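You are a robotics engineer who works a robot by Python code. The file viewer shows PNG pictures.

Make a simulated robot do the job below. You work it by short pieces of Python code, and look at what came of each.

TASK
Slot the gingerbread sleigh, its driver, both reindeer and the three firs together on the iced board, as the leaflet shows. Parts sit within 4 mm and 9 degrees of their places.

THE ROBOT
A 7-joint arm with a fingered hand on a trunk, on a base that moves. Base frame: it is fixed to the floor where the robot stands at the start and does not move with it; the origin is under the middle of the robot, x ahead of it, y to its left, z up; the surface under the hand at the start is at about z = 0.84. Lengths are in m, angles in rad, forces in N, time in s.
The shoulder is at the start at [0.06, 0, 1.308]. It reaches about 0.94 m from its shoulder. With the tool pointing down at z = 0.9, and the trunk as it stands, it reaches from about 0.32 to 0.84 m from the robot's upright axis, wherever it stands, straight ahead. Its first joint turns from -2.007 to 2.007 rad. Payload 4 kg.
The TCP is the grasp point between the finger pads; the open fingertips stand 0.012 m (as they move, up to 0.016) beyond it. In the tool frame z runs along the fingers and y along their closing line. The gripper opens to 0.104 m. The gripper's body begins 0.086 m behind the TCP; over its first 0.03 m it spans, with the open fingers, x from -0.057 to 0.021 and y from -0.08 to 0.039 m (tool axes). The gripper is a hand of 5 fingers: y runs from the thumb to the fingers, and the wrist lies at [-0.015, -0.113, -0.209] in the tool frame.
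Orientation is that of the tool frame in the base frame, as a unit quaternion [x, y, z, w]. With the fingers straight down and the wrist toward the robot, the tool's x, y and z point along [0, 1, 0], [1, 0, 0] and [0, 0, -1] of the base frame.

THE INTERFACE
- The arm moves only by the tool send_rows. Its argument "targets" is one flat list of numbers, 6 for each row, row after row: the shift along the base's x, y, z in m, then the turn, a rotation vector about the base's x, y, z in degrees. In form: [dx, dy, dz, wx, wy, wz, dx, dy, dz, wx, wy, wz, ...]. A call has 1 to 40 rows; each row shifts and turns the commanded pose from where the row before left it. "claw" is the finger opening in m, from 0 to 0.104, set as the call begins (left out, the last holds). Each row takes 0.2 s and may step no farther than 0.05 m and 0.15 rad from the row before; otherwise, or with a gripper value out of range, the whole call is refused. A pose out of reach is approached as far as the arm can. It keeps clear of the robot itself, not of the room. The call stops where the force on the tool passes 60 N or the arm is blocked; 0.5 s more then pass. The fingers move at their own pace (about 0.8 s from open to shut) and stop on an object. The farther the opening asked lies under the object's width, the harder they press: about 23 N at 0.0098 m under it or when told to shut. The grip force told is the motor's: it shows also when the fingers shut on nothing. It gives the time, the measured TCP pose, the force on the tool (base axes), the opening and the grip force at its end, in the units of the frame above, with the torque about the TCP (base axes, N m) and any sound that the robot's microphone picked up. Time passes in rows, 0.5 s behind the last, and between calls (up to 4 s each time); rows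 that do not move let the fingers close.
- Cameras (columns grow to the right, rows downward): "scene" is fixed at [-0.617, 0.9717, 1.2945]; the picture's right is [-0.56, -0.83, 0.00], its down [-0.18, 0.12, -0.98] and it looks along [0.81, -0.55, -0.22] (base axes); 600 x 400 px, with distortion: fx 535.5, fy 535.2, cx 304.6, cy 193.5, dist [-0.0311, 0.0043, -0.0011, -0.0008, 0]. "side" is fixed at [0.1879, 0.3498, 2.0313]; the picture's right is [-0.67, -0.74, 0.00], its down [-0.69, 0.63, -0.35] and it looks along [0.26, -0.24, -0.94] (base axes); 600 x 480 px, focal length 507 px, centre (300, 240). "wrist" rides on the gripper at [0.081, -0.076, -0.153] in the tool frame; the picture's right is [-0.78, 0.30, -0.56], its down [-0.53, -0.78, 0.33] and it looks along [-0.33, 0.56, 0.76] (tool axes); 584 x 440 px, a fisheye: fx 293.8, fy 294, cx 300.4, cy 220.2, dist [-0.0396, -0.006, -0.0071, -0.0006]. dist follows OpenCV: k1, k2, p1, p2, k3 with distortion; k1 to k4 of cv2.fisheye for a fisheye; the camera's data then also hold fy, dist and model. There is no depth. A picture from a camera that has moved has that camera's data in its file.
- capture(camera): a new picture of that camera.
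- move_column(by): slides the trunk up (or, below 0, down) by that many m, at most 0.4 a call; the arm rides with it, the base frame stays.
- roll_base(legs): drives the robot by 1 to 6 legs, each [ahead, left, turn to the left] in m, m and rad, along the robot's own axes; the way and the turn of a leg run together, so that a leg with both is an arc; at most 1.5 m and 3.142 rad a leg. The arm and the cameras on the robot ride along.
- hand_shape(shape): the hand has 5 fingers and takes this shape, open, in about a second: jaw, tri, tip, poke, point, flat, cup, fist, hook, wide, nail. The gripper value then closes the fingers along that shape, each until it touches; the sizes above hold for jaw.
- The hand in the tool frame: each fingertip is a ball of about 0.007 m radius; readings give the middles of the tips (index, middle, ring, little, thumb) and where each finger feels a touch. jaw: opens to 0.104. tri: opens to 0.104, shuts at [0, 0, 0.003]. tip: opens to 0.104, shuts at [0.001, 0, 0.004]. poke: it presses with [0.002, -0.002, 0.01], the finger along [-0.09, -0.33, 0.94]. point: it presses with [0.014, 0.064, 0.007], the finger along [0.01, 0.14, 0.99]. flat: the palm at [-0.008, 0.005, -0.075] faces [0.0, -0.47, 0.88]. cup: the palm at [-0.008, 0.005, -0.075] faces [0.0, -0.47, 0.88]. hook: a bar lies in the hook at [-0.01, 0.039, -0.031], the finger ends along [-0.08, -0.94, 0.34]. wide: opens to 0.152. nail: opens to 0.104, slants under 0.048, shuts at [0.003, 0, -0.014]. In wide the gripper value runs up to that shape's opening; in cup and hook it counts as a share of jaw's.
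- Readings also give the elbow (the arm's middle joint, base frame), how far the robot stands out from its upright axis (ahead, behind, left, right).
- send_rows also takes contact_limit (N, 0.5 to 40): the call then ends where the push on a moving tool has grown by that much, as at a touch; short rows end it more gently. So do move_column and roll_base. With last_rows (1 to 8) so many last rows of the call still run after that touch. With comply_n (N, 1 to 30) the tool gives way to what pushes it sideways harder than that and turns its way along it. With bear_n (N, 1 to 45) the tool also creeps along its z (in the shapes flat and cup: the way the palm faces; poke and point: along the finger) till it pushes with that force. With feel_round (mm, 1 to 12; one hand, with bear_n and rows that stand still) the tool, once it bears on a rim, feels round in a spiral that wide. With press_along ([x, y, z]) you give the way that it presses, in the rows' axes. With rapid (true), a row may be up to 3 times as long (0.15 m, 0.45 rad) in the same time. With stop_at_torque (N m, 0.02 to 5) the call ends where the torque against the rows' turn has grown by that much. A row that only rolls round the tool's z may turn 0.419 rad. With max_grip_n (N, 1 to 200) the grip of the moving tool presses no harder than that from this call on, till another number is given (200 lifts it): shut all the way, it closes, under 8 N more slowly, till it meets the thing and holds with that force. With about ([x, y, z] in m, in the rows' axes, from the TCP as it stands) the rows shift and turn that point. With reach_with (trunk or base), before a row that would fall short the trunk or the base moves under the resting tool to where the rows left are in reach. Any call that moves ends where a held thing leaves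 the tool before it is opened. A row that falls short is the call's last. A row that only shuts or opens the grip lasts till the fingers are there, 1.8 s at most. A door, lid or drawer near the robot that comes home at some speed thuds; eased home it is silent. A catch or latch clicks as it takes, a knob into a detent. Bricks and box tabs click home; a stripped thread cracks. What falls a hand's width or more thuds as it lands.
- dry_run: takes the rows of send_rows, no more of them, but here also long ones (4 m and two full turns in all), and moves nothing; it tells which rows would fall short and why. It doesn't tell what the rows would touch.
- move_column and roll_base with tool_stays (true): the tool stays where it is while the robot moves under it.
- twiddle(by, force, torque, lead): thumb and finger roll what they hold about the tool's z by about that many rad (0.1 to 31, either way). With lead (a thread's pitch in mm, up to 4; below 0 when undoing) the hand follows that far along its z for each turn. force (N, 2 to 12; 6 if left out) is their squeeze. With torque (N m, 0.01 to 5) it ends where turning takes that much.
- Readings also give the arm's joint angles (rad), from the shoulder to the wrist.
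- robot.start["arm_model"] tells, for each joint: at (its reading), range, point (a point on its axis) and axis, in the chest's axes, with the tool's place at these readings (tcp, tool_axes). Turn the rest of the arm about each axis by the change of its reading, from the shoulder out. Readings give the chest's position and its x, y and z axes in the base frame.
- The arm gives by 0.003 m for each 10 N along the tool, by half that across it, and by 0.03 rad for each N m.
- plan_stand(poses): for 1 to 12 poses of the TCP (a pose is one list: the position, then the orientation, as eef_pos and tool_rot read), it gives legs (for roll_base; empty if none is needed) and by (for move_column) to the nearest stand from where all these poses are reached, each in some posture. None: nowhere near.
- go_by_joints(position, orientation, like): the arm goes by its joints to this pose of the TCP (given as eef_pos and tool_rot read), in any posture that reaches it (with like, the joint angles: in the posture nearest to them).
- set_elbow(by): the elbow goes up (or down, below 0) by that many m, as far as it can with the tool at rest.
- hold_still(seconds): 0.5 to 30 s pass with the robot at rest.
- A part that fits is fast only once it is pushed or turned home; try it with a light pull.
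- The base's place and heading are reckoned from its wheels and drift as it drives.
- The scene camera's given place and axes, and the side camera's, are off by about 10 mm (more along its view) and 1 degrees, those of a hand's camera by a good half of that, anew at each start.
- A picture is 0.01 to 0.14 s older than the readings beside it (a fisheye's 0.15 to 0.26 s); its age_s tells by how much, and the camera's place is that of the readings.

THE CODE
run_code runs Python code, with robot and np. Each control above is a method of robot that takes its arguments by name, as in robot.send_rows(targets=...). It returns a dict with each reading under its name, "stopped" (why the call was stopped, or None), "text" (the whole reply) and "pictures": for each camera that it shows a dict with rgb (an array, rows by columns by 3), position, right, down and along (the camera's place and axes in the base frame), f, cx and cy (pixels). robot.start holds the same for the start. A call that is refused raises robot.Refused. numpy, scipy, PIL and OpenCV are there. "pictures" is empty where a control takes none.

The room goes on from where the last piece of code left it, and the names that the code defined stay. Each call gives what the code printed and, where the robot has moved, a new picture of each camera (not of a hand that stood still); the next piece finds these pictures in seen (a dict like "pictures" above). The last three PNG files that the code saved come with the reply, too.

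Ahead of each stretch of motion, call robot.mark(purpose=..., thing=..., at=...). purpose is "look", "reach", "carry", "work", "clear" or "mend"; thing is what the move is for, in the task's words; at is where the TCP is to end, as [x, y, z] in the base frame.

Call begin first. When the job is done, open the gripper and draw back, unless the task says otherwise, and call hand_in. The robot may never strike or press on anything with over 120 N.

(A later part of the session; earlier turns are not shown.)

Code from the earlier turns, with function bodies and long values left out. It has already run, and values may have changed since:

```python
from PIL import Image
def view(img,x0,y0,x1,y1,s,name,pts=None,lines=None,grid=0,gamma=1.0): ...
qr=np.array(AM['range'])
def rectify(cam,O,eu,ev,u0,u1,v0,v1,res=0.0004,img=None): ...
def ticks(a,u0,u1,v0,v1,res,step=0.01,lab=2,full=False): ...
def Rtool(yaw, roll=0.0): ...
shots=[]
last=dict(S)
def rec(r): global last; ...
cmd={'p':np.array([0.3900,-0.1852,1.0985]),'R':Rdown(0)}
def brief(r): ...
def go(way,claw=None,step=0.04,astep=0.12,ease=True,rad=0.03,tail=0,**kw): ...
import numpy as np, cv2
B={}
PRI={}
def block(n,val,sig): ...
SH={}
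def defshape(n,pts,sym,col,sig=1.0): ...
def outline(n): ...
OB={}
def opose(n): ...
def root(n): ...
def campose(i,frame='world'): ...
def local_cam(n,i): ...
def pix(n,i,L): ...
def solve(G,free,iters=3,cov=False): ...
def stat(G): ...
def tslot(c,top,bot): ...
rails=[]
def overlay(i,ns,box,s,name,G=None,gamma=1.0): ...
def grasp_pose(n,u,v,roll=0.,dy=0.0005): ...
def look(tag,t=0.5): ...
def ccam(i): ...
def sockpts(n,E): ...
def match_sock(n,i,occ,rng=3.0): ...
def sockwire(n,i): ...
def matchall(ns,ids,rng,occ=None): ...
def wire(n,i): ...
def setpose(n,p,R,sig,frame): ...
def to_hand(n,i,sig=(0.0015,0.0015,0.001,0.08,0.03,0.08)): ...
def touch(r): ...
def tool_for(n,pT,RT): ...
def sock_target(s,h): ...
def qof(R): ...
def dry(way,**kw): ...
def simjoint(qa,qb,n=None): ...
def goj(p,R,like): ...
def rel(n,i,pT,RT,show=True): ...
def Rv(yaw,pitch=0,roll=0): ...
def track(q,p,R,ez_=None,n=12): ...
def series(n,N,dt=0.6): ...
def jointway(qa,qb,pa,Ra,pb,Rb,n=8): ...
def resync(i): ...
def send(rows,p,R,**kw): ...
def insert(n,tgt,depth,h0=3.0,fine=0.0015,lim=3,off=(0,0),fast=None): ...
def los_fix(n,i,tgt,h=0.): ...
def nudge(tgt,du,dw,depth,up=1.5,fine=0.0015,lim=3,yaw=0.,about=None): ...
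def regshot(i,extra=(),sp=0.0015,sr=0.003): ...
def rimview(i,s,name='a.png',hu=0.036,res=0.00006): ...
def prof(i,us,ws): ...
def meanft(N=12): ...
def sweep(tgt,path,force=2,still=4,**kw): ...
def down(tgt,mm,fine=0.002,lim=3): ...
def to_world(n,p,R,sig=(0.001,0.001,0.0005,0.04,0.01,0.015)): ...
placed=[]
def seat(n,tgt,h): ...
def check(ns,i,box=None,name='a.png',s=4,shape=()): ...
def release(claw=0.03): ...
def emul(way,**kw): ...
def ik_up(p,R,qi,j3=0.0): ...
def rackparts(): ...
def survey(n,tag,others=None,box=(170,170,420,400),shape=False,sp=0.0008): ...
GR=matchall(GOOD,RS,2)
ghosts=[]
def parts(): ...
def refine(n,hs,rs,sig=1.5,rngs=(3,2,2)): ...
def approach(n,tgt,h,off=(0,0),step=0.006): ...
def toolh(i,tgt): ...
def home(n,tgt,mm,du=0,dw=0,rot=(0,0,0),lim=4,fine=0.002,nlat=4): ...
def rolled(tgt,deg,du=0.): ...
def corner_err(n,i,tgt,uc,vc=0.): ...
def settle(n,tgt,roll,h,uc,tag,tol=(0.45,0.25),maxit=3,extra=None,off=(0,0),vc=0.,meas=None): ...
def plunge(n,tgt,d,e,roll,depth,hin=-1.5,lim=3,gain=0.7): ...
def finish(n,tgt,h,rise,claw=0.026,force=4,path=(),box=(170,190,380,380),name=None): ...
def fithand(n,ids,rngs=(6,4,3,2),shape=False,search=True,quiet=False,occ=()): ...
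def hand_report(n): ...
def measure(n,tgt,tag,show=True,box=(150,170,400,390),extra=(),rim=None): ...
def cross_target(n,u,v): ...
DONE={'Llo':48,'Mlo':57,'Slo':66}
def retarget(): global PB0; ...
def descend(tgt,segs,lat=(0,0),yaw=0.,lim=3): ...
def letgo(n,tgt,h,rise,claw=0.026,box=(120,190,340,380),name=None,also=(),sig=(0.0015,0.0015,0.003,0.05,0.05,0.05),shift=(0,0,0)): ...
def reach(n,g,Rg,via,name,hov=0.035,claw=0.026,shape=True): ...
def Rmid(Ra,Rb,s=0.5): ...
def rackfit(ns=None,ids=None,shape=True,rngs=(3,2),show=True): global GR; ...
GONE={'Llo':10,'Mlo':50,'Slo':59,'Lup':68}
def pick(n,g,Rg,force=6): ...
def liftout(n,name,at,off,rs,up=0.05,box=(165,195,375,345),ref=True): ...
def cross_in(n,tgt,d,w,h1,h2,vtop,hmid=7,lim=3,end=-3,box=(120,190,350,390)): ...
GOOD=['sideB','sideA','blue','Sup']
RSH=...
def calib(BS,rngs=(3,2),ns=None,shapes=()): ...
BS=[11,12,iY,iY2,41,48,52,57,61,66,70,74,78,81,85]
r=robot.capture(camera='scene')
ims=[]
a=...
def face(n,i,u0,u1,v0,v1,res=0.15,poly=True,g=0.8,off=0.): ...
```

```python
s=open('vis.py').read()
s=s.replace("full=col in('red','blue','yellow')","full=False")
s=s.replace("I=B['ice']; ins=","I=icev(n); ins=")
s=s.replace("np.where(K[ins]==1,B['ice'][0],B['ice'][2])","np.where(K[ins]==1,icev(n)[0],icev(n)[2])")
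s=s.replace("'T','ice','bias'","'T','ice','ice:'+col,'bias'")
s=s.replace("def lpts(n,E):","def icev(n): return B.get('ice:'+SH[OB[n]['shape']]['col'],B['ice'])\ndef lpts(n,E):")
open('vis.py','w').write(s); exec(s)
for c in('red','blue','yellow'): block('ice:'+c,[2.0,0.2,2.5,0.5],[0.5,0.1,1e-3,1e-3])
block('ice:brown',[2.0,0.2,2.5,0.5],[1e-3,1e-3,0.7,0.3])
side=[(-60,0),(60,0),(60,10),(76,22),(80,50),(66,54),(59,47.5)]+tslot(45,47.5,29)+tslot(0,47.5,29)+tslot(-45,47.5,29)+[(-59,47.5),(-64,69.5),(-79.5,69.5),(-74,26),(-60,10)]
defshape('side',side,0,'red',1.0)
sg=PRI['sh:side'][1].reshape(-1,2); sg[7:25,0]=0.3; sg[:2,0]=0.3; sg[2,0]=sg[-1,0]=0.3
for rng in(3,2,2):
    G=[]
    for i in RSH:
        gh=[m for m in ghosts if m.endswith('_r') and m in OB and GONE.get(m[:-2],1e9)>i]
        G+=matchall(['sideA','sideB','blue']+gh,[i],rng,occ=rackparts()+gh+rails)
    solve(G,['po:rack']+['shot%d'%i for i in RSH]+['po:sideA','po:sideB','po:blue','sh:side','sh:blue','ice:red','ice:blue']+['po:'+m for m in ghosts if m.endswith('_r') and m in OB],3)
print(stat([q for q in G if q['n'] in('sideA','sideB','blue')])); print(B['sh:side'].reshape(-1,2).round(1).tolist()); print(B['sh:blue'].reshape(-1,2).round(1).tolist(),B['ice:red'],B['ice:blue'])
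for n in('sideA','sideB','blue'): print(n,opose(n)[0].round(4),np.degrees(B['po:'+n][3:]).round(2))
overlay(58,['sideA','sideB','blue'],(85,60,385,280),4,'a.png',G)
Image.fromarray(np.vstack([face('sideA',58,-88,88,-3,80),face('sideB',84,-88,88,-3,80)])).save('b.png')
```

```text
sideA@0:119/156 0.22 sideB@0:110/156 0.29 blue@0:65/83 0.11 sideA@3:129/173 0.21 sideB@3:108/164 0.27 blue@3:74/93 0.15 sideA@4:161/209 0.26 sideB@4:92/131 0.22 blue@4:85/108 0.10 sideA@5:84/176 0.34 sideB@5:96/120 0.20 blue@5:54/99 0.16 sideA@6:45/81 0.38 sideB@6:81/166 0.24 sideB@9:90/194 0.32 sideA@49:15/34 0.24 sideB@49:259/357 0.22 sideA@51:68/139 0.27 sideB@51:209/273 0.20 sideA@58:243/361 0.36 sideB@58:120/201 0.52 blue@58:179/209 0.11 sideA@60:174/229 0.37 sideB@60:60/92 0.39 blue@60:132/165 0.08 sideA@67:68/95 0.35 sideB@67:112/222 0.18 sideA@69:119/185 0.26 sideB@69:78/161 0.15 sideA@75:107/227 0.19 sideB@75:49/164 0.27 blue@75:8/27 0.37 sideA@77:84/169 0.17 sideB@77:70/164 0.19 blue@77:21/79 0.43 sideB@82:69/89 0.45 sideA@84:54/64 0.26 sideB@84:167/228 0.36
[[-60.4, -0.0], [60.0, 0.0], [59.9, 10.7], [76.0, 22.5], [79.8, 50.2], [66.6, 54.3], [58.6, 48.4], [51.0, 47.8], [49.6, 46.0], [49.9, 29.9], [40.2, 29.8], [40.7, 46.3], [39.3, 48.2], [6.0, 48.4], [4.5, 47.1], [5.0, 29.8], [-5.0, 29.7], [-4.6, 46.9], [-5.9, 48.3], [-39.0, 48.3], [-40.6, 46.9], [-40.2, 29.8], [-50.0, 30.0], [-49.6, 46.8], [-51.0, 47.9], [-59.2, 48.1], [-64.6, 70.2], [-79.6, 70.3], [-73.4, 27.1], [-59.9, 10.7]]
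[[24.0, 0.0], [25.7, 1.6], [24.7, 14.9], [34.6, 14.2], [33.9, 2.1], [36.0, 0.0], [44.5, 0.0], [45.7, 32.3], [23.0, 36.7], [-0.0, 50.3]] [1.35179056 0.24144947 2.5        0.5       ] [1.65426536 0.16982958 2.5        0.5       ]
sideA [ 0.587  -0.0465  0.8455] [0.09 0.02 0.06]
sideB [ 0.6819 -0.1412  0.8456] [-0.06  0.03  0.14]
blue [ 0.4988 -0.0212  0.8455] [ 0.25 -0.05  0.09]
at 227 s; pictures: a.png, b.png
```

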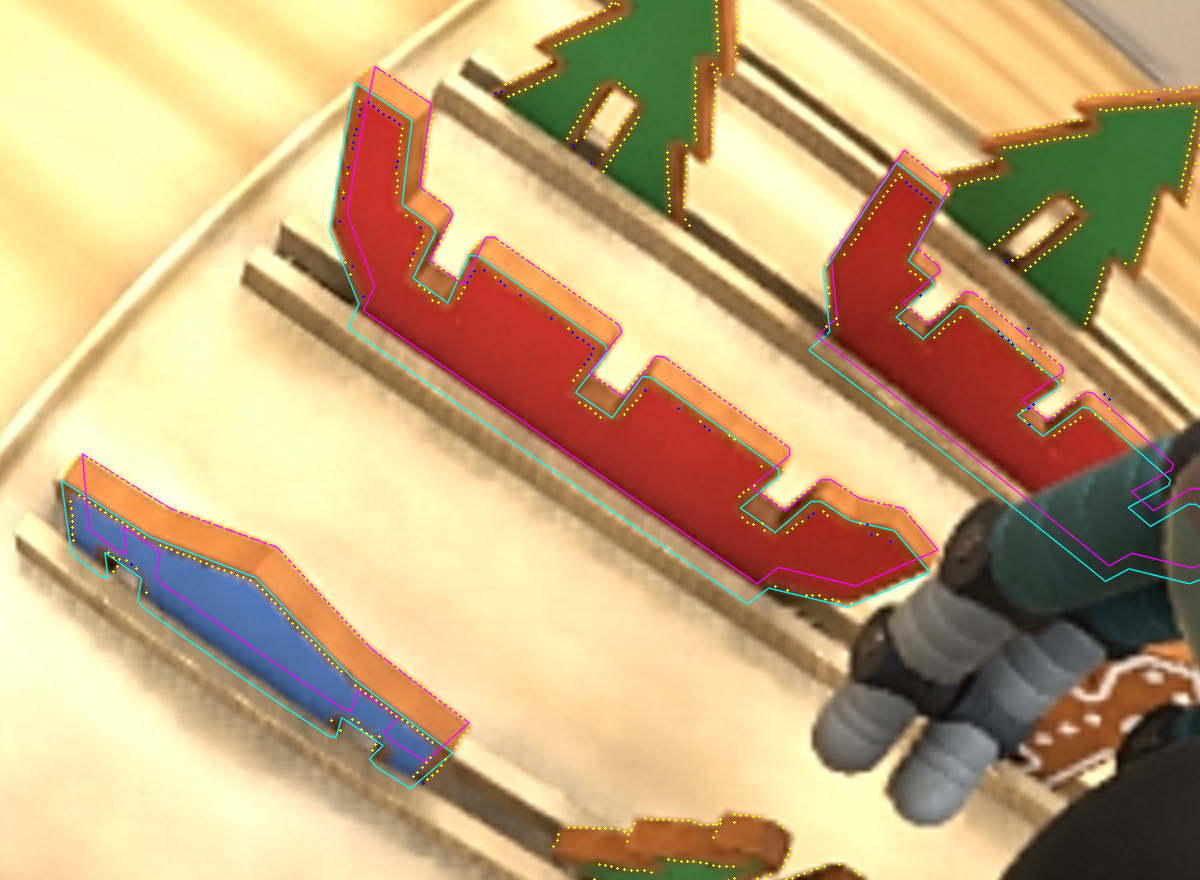

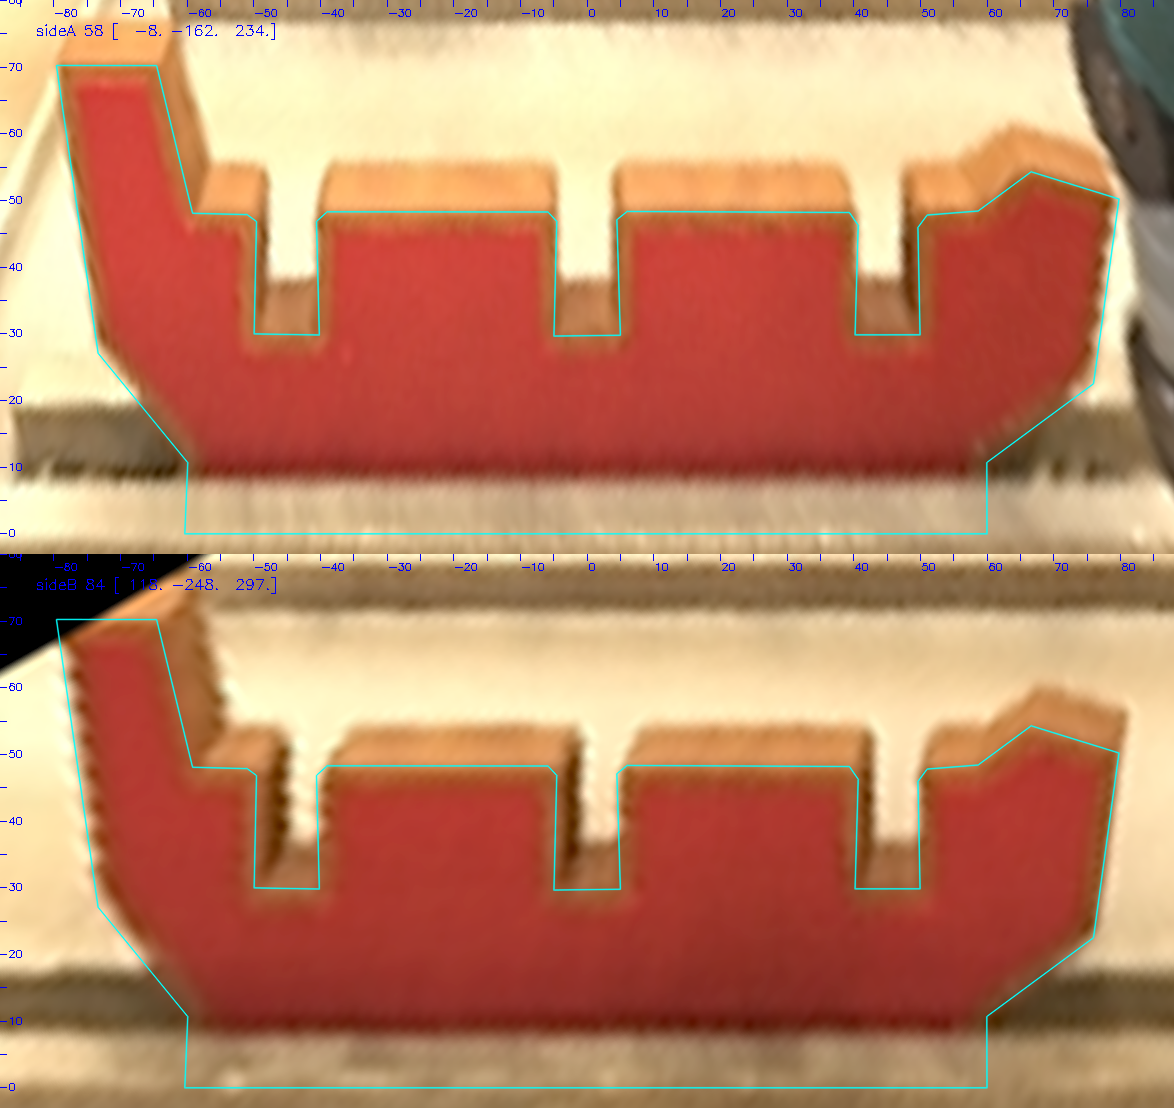

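```python
n='sideA'; i=58
def cprof(n,i,u,vs,horiz=False,w=-3.4):
    out=[]
    for v in vs:
        us=np.linspace(u[0],u[1],15); L=np.c_[us,np.full(15,w),np.full(15,v)] if not horiz else np.c_[np.full(15,v),np.full(15,w),us]
        uv=pix(n,i,L).astype(np.float32); out.append(cv2.remap(shots[i]['fl'],uv[None,:,0],uv[None,:,1],cv2.INTER_CUBIC)[0].mean(0))
    for v,c in zip(vs,out): print(v,c.round(0),round(c[1]/c[0],2),round(c[1]-0.58*c[0]))
cprof(n,i,(-35,-10),np.arange(42,58,1.0))
print(); cprof(n,i,(33,43),np.arange(-11,0,0.7),True)
```

```text
42.0 [199.  50.  42.] 0.25 -66
43.0 [199.  50.  41.] 0.25 -65
44.0 [195.  51.  38.] 0.26 -62
45.0 [193.  60.  39.] 0.31 -52
46.0 [192.  75.  41.] 0.39 -36
47.0 [190.  89.  41.] 0.47 -21
48.0 [206. 114.  53.] 0.55 -5
49.0 [241. 151.  82.] 0.63 12
50.0 [256. 168.  93.] 0.66 20
51.0 [255. 166.  89.] 0.65 19
52.0 [254. 164.  86.] 0.64 16
53.0 [252. 161.  84.] 0.64 15
54.0 [246. 160.  84.] 0.65 17
55.0 [243. 169.  96.] 0.69 28
56.0 [252. 200. 131.] 0.79 54
57.0 [256. 232. 165.] 0.91 84

-11.0 [192.  50.  41.] 0.26 -62
-10.3 [193.  50.  41.] 0.26 -62
-9.600000000000001 [194.  50.  41.] 0.26 -62
-8.900000000000002 [192.  49.  39.] 0.26 -62
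-8.200000000000003 [188.  50.  37.] 0.26 -59
-7.5000000000000036 [184.  57.  36.] 0.31 -50
-6.800000000000004 [181.  72.  40.] 0.4 -33
-6.100000000000005 [175.  85.  43.] 0.48 -17
-5.400000000000006 [163.  86.  39.] 0.53 -8
-4.700000000000006 [164.  98.  49.] 0.6 3
-4.000000000000007 [193. 140.  91.] 0.73 28
-3.300000000000008 [210. 171. 124.] 0.81 49
-2.6000000000000085 [211. 174. 127.] 0.82 51
-1.9000000000000092 [210. 171. 124.] 0.81 49
-1.20000000000001 [212. 172. 125.] 0.81 49
-0.5000000000000107 [212. 171. 124.] 0.81 49
at 227 s; pictures: none, as the robot has not moved
```

```python
s=open('vis.py').read()
old="            m=K==4; val[m]"
new="""            if col=='red':
                m=K==1; rr=pr[m][...,1]/pr[m][...,0]; sc[m]=np.maximum(gaussian_filter1d(70/(1+np.exp(-(rr-0.39)/0.03)),1.5,axis=1,order=1)/st,0); val[m]=(np.roll(rr,8,1)<0.34)&(cin[m][...,0]>50)
            m=K==4; val[m]"""
assert old in s; s=s.replace(old,new); open('vis.py','w').write(s); exec(s)
def rackall(ns,free=(),rngs=(3,2,2),ids=None):
    ids=RSH if ids is None else ids
    for rng in rngs:
        G=[]
        for i in ids:
            gh=[m for m in ghosts if m.endswith('_r') and m in OB and GONE.get(m[:-2],1e9)>i]
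            G+=matchall(list(dict.fromkeys(ns+[m for m in GOOD if m in rackparts()]))+gh,[i],rng,occ=rackparts()+gh+rails)
        solve(G,['po:rack']+['shot%d'%i for i in ids]+['po:'+q['n'] for q in G]+['sh:'+OB[n]['shape'] for n in ns]+list(free),3)
    GR[:]=[q for q in G if q['n'] in rackparts()]
    print(stat([q for q in G if q['n'] in ns]))
    for x in dict.fromkeys(OB[n]['shape'] for n in ns): print(x,B['sh:'+x].reshape(-1,2).round(1).tolist())
    for n in ns: print(n,opose(n)[0].round(4),np.degrees(B['po:'+n][3:]).round(2))
    print({f:B[f].round(2) for f in free}); return G
G=rackall(['sideA','sideB','blue'],['ice:red','ice:blue'])
overlay(58,['sideA','sideB','blue'],(85,60,385,280),4,'a.png',G)
print(B['T'],opose('rack')[0])
```

```text
sideA@0:122/156 0.10 sideB@0:110/150 0.11 blue@0:65/83 0.13 sideA@3:135/175 0.08 sideB@3:119/156 0.15 blue@3:74/93 0.15 sideA@4:169/209 0.13 sideB@4:109/131 0.11 blue@4:82/108 0.12 sideA@5:85/177 0.33 sideB@5:101/119 0.14 blue@5:54/99 0.19 sideA@6:40/84 0.25 sideB@6:83/167 0.25 sideB@9:88/192 0.29 sideA@49:15/34 0.37 sideB@49:239/357 0.10 sideA@51:66/136 0.30 sideB@51:187/275 0.16 sideA@58:338/362 0.11 sideB@58:185/197 0.20 blue@58:179/207 0.11 sideA@60:212/228 0.13 sideB@60:82/93 0.11 blue@60:133/165 0.09 sideA@67:57/97 0.20 sideB@67:112/222 0.15 sideA@69:68/188 0.11 sideB@69:78/160 0.18 sideA@75:106/228 0.16 sideB@75:25/167 0.20 blue@75:9/28 0.28 sideA@77:81/167 0.17 sideB@77:49/192 0.18 blue@77:22/80 0.37 sideB@82:75/89 0.10 sideA@84:55/64 0.09 sideB@84:176/224 0.14
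side [[-60.3, -0.0], [60.0, 0.0], [59.9, 11.3], [75.5, 22.7], [79.7, 50.3], [66.3, 54.3], [58.6, 48.4], [51.0, 47.8], [49.5, 46.2], [49.6, 29.9], [40.4, 29.8], [40.7, 46.3], [39.5, 48.0], [6.0, 48.0], [4.4, 47.0], [4.6, 29.6], [-4.7, 29.4], [-4.5, 47.0], [-6.0, 48.0], [-39.0, 47.9], [-40.6, 46.9], [-40.5, 29.7], [-49.7, 29.5], [-49.5, 46.9], [-51.0, 47.7], [-58.5, 47.9], [-64.4, 70.2], [-79.7, 70.3], [-73.5, 27.9], [-59.7, 11.6]]
blue [[24.0, 0.0], [25.6, 1.8], [24.8, 14.7], [34.8, 14.1], [33.9, 2.1], [36.0, 0.0], [44.8, -0.0], [45.6, 32.3], [23.0, 36.6], [-0.0, 50.2]]
sideA [ 0.5873 -0.0466  0.8453] [0.31 0.01 0.05]
sideB [ 0.6822 -0.1412  0.8456] [0.33 0.03 0.08]
blue [ 0.4988 -0.0212  0.8453] [ 0.11 -0.05  0.09]
{'ice:red': array([ 2.11, -0.13,  2.5 ,  0.5 ]), 'ice:blue': array([1.72, 0.16, 2.5 , 0.5 ])}
[6.72652242] [0.41411349 0.02711804 0.8451979 ]
at 227 s; pictures: a.png
```

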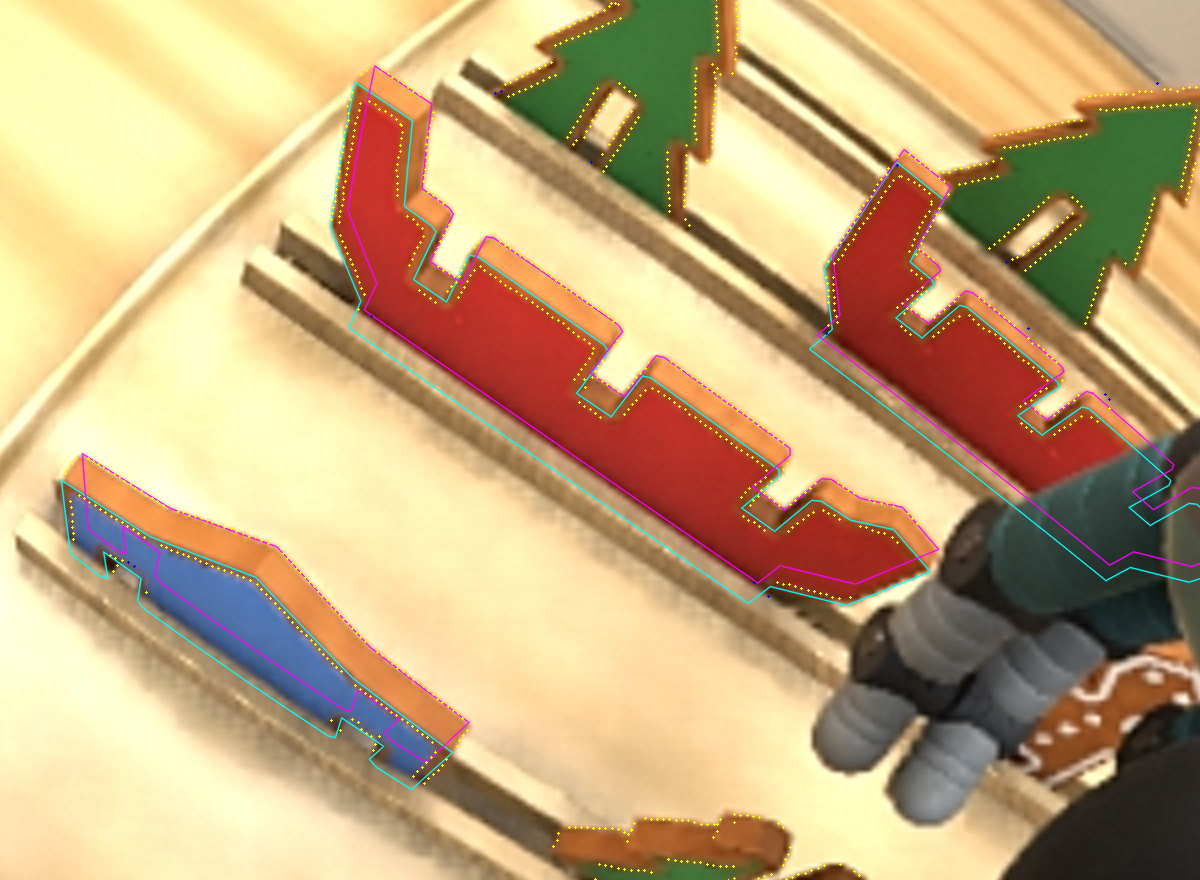

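```python
g,Rg=grasp_pose('sideA',22.5,37)
p0,R0=cmd['p'].copy(),cmd['R'].copy()
via=[(p0+[-0.02,-0.04,0.03],Rmid(R0,Rg,0.08)),(np.array([0.60,0.10,1.0]),Rmid(R0,Rg,0.75))]
way=via+[(g+[0,0.004,0.06],Rg),(g+[0,0,0.035],Rg),(g,Rg)]
q=emul(way,rad=0.05); dry(way,rad=0.05); print(g)
tgt=sock_target('s_far',0); a=tgt[0]+tgt[1]@np.array([0.0225,0,0.037+0.004+0.014]); A=Rtool(5.1)
way2=way+[(g+[0,0,0.06],Rg),(np.array([0.54,0.15,0.975]),None),(np.array([0.525,0.45,0.975]),A),(a+[0,0,0.02],A),(a,A),(a-[0,0,0.024],A)]
q=emul(way2,rad=0.05); dry(way2,rad=0.05,step=0.08,astep=0.2)
print(qr.round(2).T)
```

```text
emul end [ 0.8   1.03  0.45  1.73 -0.51 -0.07 -0.22] lo [ 0.4  0.8  0.5  1.3 -0.8 -0.1 -1.2] hi [ 0.8  1.4  1.2  1.9 -0.5  0.7 -0.2]
dry: every row is in reach
[ 0.58977181 -0.0689512   0.88635289]
emul end [-1.35  1.27 -0.8   1.38  0.65  0.32  0.51] lo [-1.4  0.6 -0.8  1.3 -0.8 -0.2 -1.2] hi [0.8 1.4 1.2 2.1 0.7 0.7 0.5]
dry: every row is in reach
[[-1.95 -0.31 -2.57  0.03 -2.86 -2.01 -3.  ]
 [ 1.95  2.71  2.57  2.65  2.86  2.01  3.  ]]
at 227 s; pictures: scene, wrist, side
```

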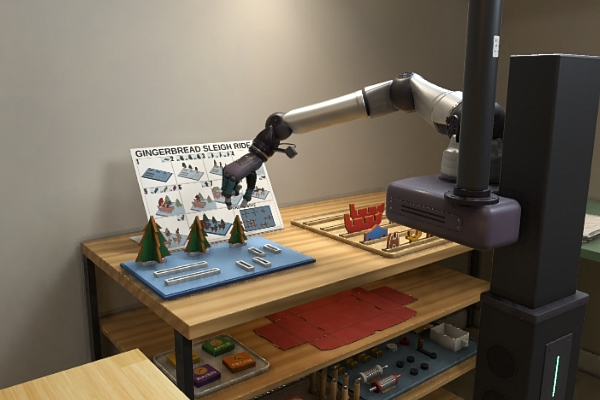

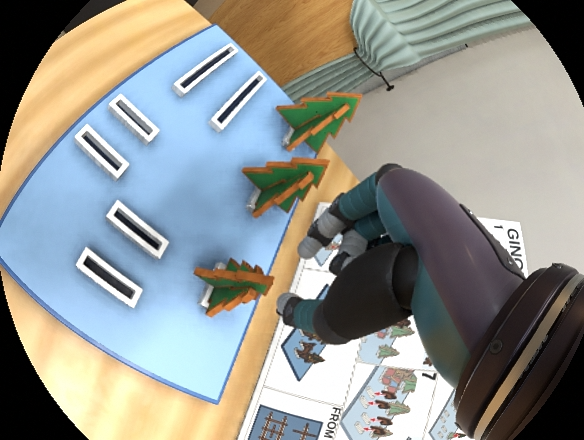

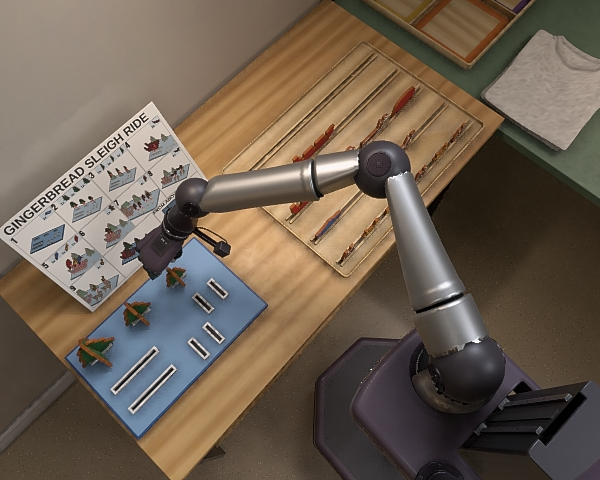

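```python
robot.mark(purpose='reach',thing='sleigh side (first)',at=list(g))
r=rec(robot.hand_shape(shape='tri')); brief(r)
i=reach('sideA',g,Rg,via,'sleigh side (first)',shape=False); print(i)
```

```text
t 227.6 pos [0.6418, 0.3457, 0.9691] err [1.  0.8 0.2] rot err [ 0.16  0.01 -0.02] F [0.5, -0.5, 0.7] T [-0.01, -0.02, 0.01] gap 0.0923 grip 0.1 | stopped: None
emul end [ 0.8   1.03  0.45  1.73 -0.52 -0.07 -0.22] lo [ 0.4  0.8  0.5  1.3 -0.8 -0.1 -1.2] hi [ 0.8  1.4  1.2  1.9 -0.5  0.7 -0.2]
dry: every row is in reach
t 232.4 pos [0.59, -0.0673, 0.919] err [ 0.2  1.7 -2.4] rot err [ 0.02 -0.32 -0.05] F [-0.1, -0.4, 0.4] T [0.0, 0.02, 0.01] gap 0.0236 grip 0.0 | stopped: None
     ["joints allow a turn about the tool's z of: [3.665, -2.967]"]
[0.81, 0.944, 0.487, 1.765, -0.539, -0.035, -0.166]
sideA@90:262/283 0.17 blue@90:89/163 0.21 [ 0.2 -0.2  0.6 -0.2 -0.4  2.5]
sideA [ 0.5873 -0.0466  0.8454] [0.29 0.01 0.04]
[[-60.3, -0.0], [60.0, 0.0], [59.9, 11.3], [75.5, 22.7], [79.7, 50.3], [66.3, 54.3], [58.6, 48.4], [51.0, 47.8], [49.5, 46.2], [49.6, 29.9], [40.4, 29.8], [40.7, 46.3], [39.5, 48.0], [6.0, 48.0], [4.4, 47.0], [4.6, 29.6], [-4.7, 29.4], [-4.5, 47.0], [-6.0, 48.0], [-39.0, 47.9], [-40.6, 46.9], [-40.5, 29.7], [-49.7, 29.5], [-49.5, 46.9], [-51.0, 47.7], [-58.5, 47.9], [-64.4, 70.2], [-79.7, 70.3], [-73.5, 27.9], [-59.7, 11.6]]
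90
at 233 s; pictures: scene, wrist, side, a.png
```

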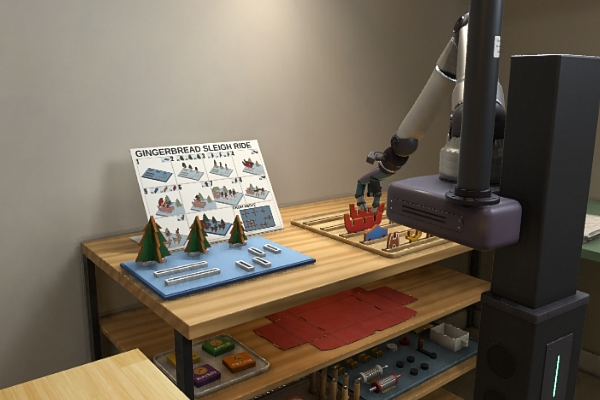

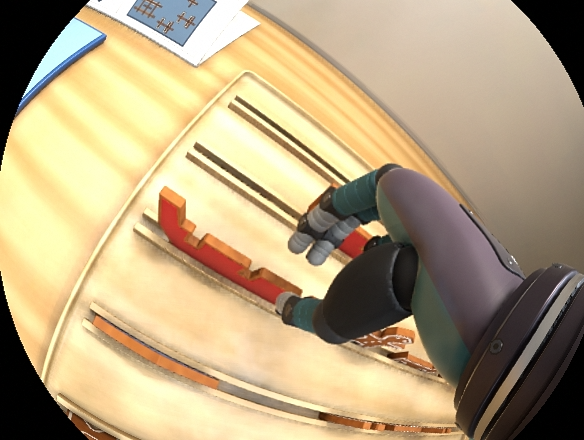

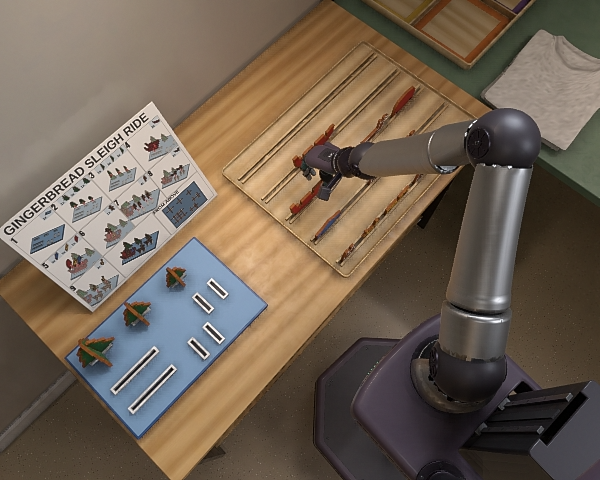

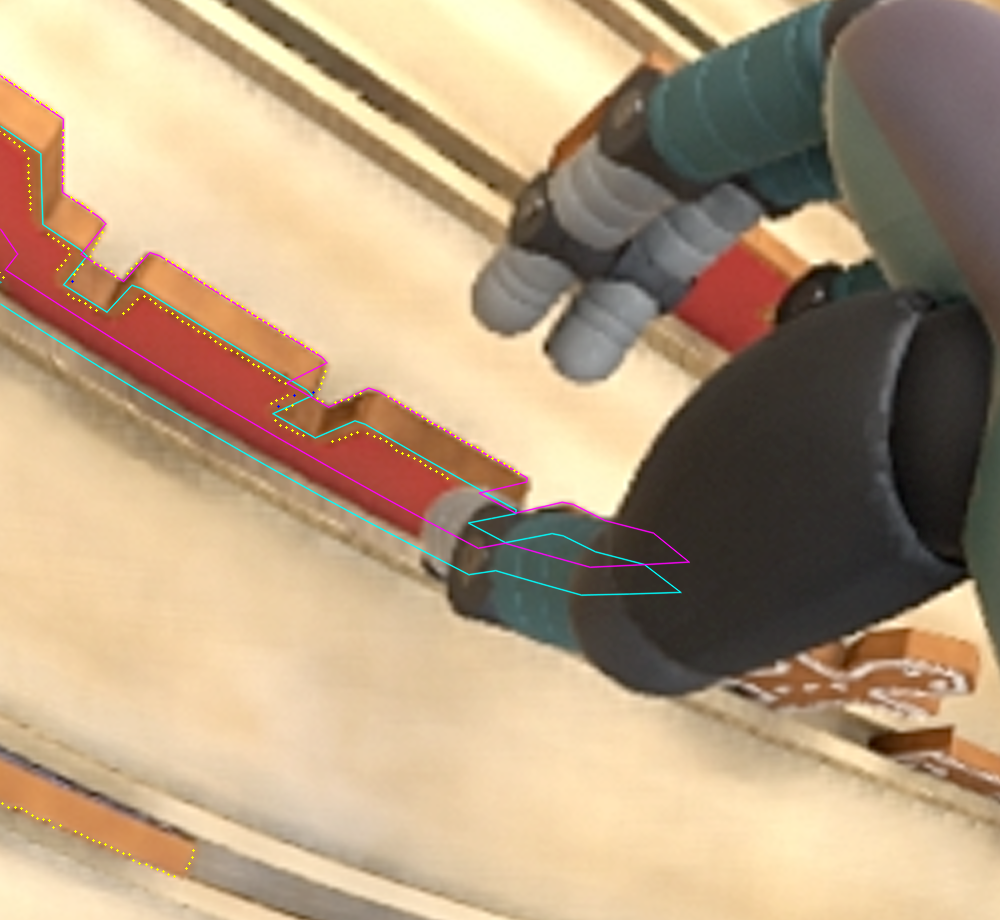

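```python
RSH.append(90)
g,Rg=grasp_pose('sideA',21,37)
i=pick('sideA',g,Rg); print(i,touch(last))
tgt=sock_target('s_far',0)
if i: i=liftout('sideA','sleigh side (first)',tgt[0]+tgt[1]@np.array([0.021,0,0.031]),[-0.01,0.04,0.08],[0,3,4,58,60,90],up=0.045,box=(125,150,365,360),ref=False)
```

```text
t 234.2 pos [0.5903, -0.0675, 0.887] err [ 0.7 -0.   0.6] rot err [0.32 0.18 0.36] F [0.0, -0.1, 0.1] T [0.02, 0.01, 0.04] gap 0.0236 grip 0.0 | stopped: None
     ["joints allow a turn about the tool's z of: [3.665, -2.967]"]
t 235.9 pos [0.5907, -0.0673, 0.887] err [1.1 0.2 0.6] rot err [0.32 0.18 0.36] F [-0.2, -0.5, 0.0] T [0.01, 0.02, 0.01] gap 0.0036 grip 6.0 | stopped: None
     ['mean force: [0.14, 0.17, -0.2]', 'touch: [[0.0088, 0.0021, 0.0039], [-0.0093, 0.002, 0.004], -, -, [0.001, -0.0049, 0.0029]]', "joints allow a turn about the tool's z of: [3.665, -2.967]"]
sideA in tool [20.6 -0.6 41.2] turned [0. 0. 0.] pinch at [20.9  0.5 37. ]
91 ['touch: [[0.009, 0.0015, 0.0037], [-0.0079, 0.0017, 0.0038], -, -, [-0.0003, -0.0039, 0.003]]']
t 238.0 pos [0.5781, -0.0294, 0.9665] err [-2.  -2.1  0.1] rot err [-0.15  0.09 -0.04] F [0.2, 0.0, -1.2] T [0.01, 0.01, -0.04] gap 0.0032 grip 5.9 | stopped: None
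     ['touch: [[0.0098, 0.0016, 0.0038], [-0.0095, 0.0023, 0.0038], -, -, [-0.0007, -0.0055, 0.0026]]', "joints allow a turn about the tool's z of: [3.84, -3.142]"]
sideA in tool [19.7 -2.7 40.6] turned [-2.7 -1.8 -0.1] pinch at [21.1  0.9 35.9]
    sideA@92:413/511 0.20
['touch: [[0.0091, 0.0019, 0.0041], [-0.0097, 0.0019, 0.0038], -, -, [-0.0002, -0.0045, 0.0033]]']
at 239 s; pictures: scene, wrist, side, a.png
```

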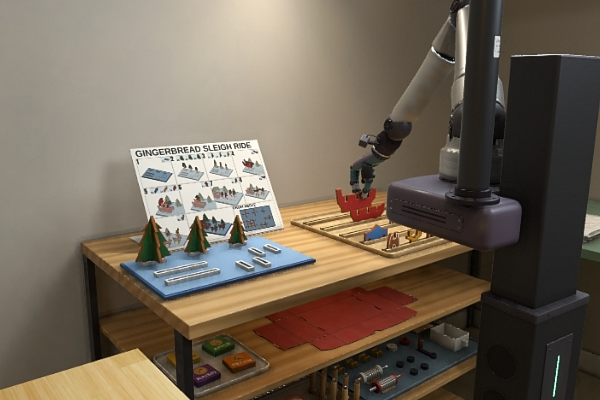

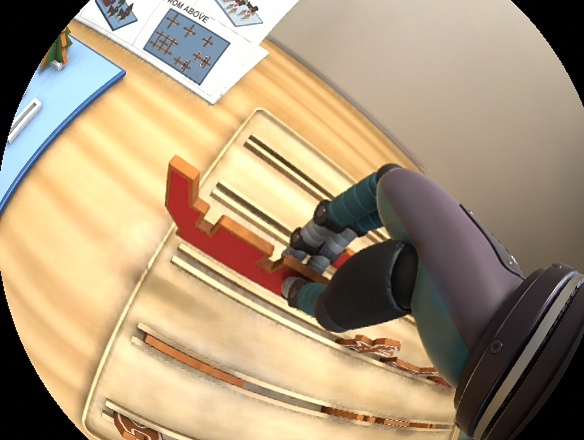

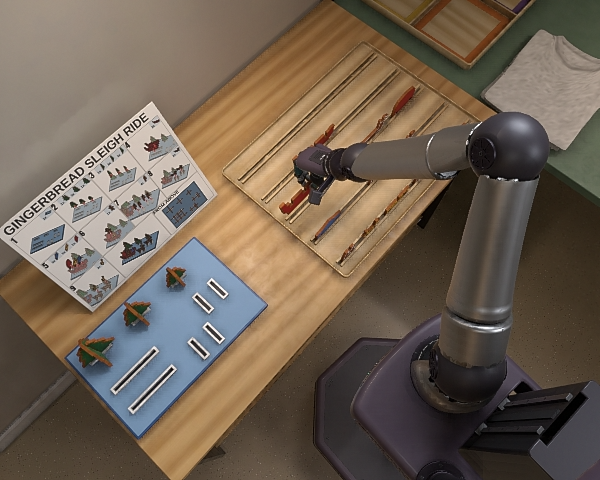

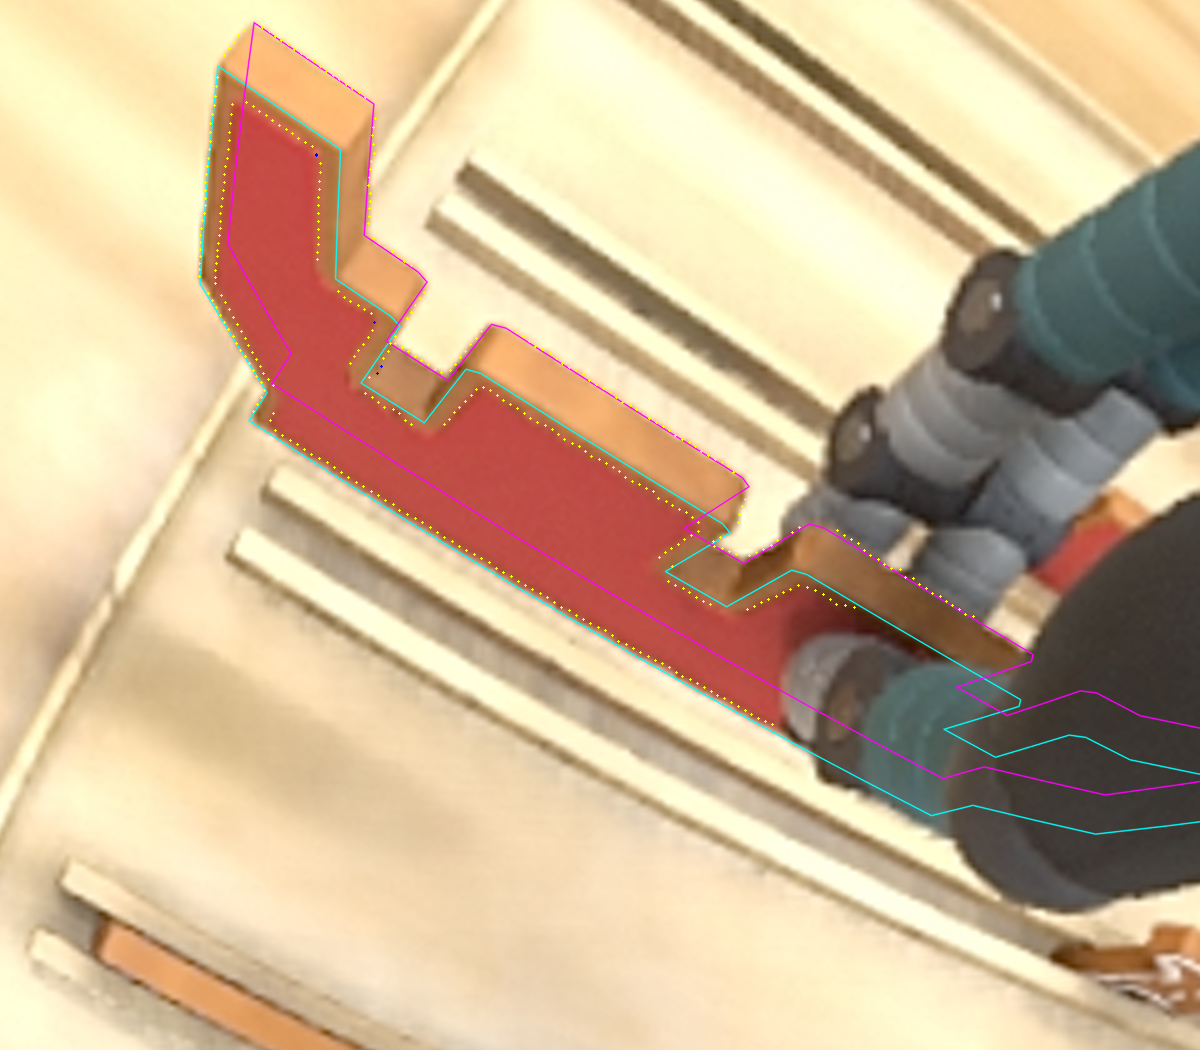

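```python
n='sideA'; refine(n,[92],[0,3,4,58,60,90],sig=0.7)
ROLL=-2.0
a,A=tool_for(n,tgt[0]+tgt[1][:,2]*0.015,rolled(tgt,ROLL))
way=[(np.array([0.535,0.15,0.968]),Rmid(cmd['R'],A,0.4)),(np.array([a[0]-0.004,0.45,0.962]),A),(a+[0,0,0.018],A),(a,A)]
emul(way,rad=0.05)
if dry(way,rad=0.05):
    r=go(way,rad=0.05); print(r['joint angles'])
    i,d,w=measure(n,tgt,n+'_hover',extra=placed,box=(110,150,360,380)); print(corner_err(n,i,tgt,-60),corner_err(n,i,tgt,60))
```

```text
sideA_92@92:409/507 0.18 sideA_r@0:116/148 0.11 sideA_r@3:128/165 0.09 sideA_r@4:172/213 0.11 sideA_r@58:331/355 0.13 sideA_r@60:214/229 0.11 sideA_r@90:262/282 0.18
[[-60.2, -0.0], [60.0, -0.0], [59.3, 10.9], [75.5, 22.7], [79.8, 50.1], [66.2, 54.3], [58.8, 48.2], [51.0, 47.7], [49.7, 45.5], [49.6, 29.7], [40.5, 29.6], [40.7, 45.7], [39.0, 47.8], [6.0, 47.9], [4.7, 45.5], [4.5, 29.7], [-4.9, 29.3], [-4.2, 46.6], [-6.0, 47.8], [-39.0, 47.7], [-40.5, 45.7], [-40.6, 29.6], [-49.9, 29.6], [-49.3, 45.7], [-51.0, 47.5], [-58.6, 47.8], [-64.4, 69.7], [-79.7, 70.1], [-73.4, 28.1], [-59.1, 10.8]]
sideA in tool [19.9 -2.8 40.4] turned [-2.8 -1.6  0. ] pinch at [21.1  0.9 35.8]
emul end [-1.41  1.26 -0.88  1.41  0.75  0.33  0.44] lo [-1.4  0.6 -0.9  1.4 -0.5 -0.2 -0.1] hi [0.8 1.3 0.5 2.1 0.7 0.3 0.4]
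dry: every row is in reach
t 242.7 pos [0.5374, 0.5275, 0.9159] err [ 0.6  1.9 -1.8] rot err [-0.43  0.16 -0.23] F [-0.5, -0.2, -0.2] T [-0.02, 0.05, 0.02] gap 0.0014 grip 6.3 | stopped: None
     ['touch: [[0.0071, 0.0023, 0.0047], [-0.0093, 0.0027, 0.004], -, -, [-0.0003, -0.0053, 0.0031]]', "joints allow a turn about the tool's z of: [1.571, -2.618]"]
[-1.41, 1.279, -0.897, 1.389, 0.752, 0.347, 0.452]
sideA in tool [18.7 -1.4 41.3] turned [-0.5 -2.9  0. ] pinch at [20.8  1.  36.2]
    sideA@93:282/490 0.20
    board fit 1468 0.18 [ 0.6  0.7 -1.1  2.7 -0.8 -0.5] tool [18.52  2.36 52.92]
REL sideA offset u,w,v mm [-0.01  2.53 11.5 ] rot deg [ 2.18 -3.53 -0.33]
[0.10835339 2.94527273 7.816024  ] [-0.12111531  2.12186136 15.18771479]
at 243 s; pictures: scene, wrist, side, a.png
```

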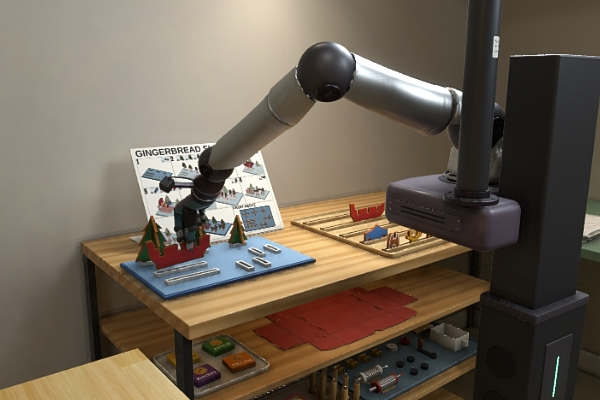

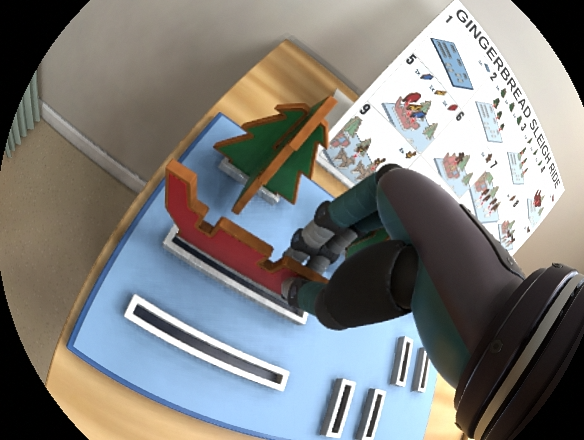

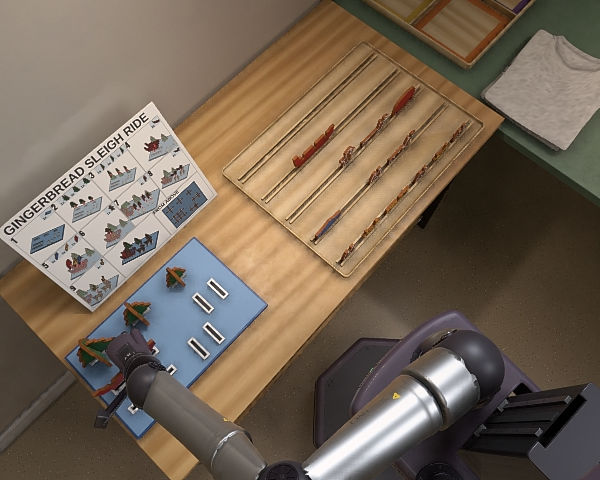

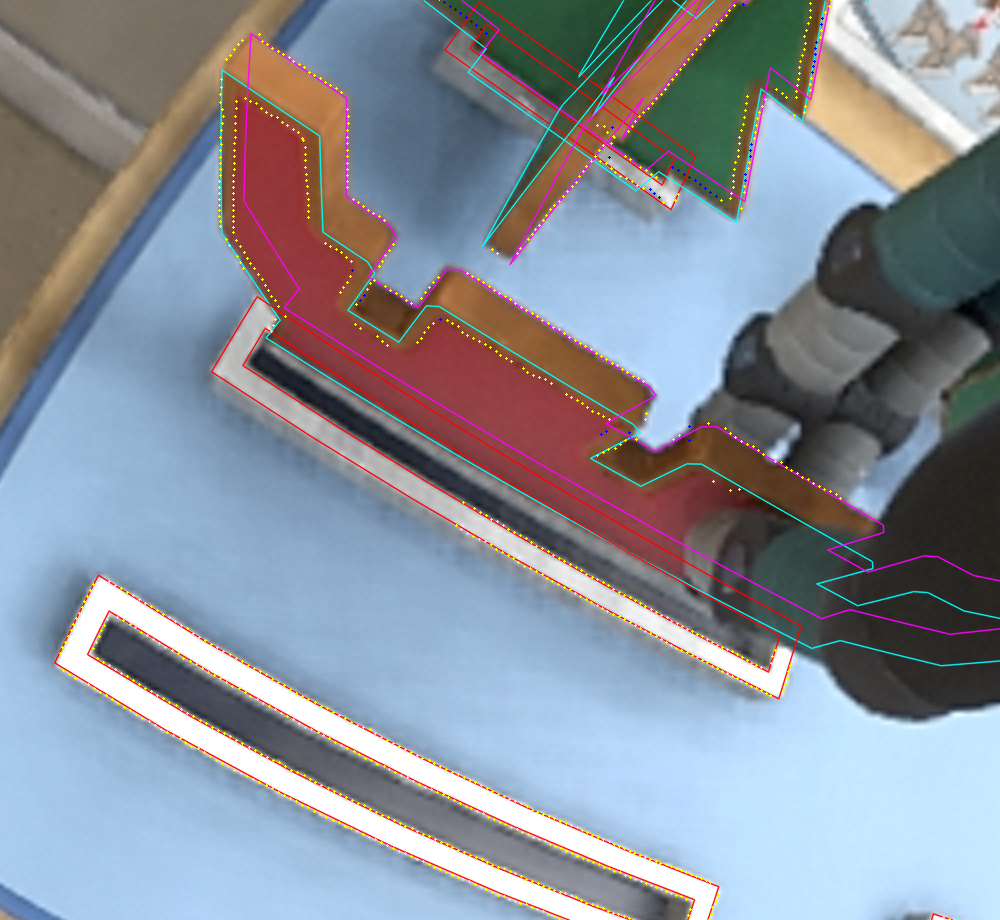

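```python
view(shots[93]['rgb'],150,205,320,330,7,'a.png',gamma=0.7)
cprof(n,93,(-50,-20),np.arange(-8,14,1.0)); print(); cprof(n,92,(-50,-20),np.arange(-5,8,1.0))
```

```text
-8.0 [35. 40. 48.] 1.14 20
-7.0 [58. 63. 69.] 1.09 29
-6.0 [83. 88. 93.] 1.05 39
-5.0 [104. 107. 111.] 1.03 47
-4.0 [116. 117. 119.] 1.0 49
-3.0 [119. 115. 116.] 0.97 46
-2.0 [113. 102. 102.] 0.91 37
-1.0 [102.  83.  82.] 0.81 24
0.0 [93. 64. 63.] 0.69 10
1.0 [90. 51. 50.] 0.56 -2
2.0 [92. 44. 44.] 0.47 -10
3.0 [97. 41. 42.] 0.42 -15
4.0 [102.  41.  43.] 0.4 -18
5.0 [106.  41.  44.] 0.39 -20
6.0 [110.  42.  45.] 0.38 -21
7.0 [112.  43.  47.] 0.38 -22
8.0 [114.  44.  47.] 0.39 -22
9.0 [116.  45.  48.] 0.39 -22
10.0 [117.  45.  49.] 0.39 -23
11.0 [118.  45.  49.] 0.38 -23
12.0 [118.  45.  49.] 0.38 -23
13.0 [119.  45.  49.] 0.38 -24

-5.0 [236. 202. 158.] 0.86 65
-4.0 [237. 200. 158.] 0.84 62
-3.0 [228. 184. 144.] 0.81 51
-2.0 [204. 150. 114.] 0.73 31
-1.0 [175. 108.  78.] 0.62 6
0.0 [155.  74.  49.] 0.48 -16
1.0 [150.  55.  36.] 0.37 -32
2.0 [154.  48.  34.] 0.31 -41
3.0 [161.  47.  36.] 0.29 -46
4.0 [166.  48.  39.] 0.29 -49
5.0 [169.  48.  41.] 0.28 -50
6.0 [170.  48.  41.] 0.28 -51
7.0 [170.  48.  41.] 0.28 -51
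at 243 s; pictures: a.png
```

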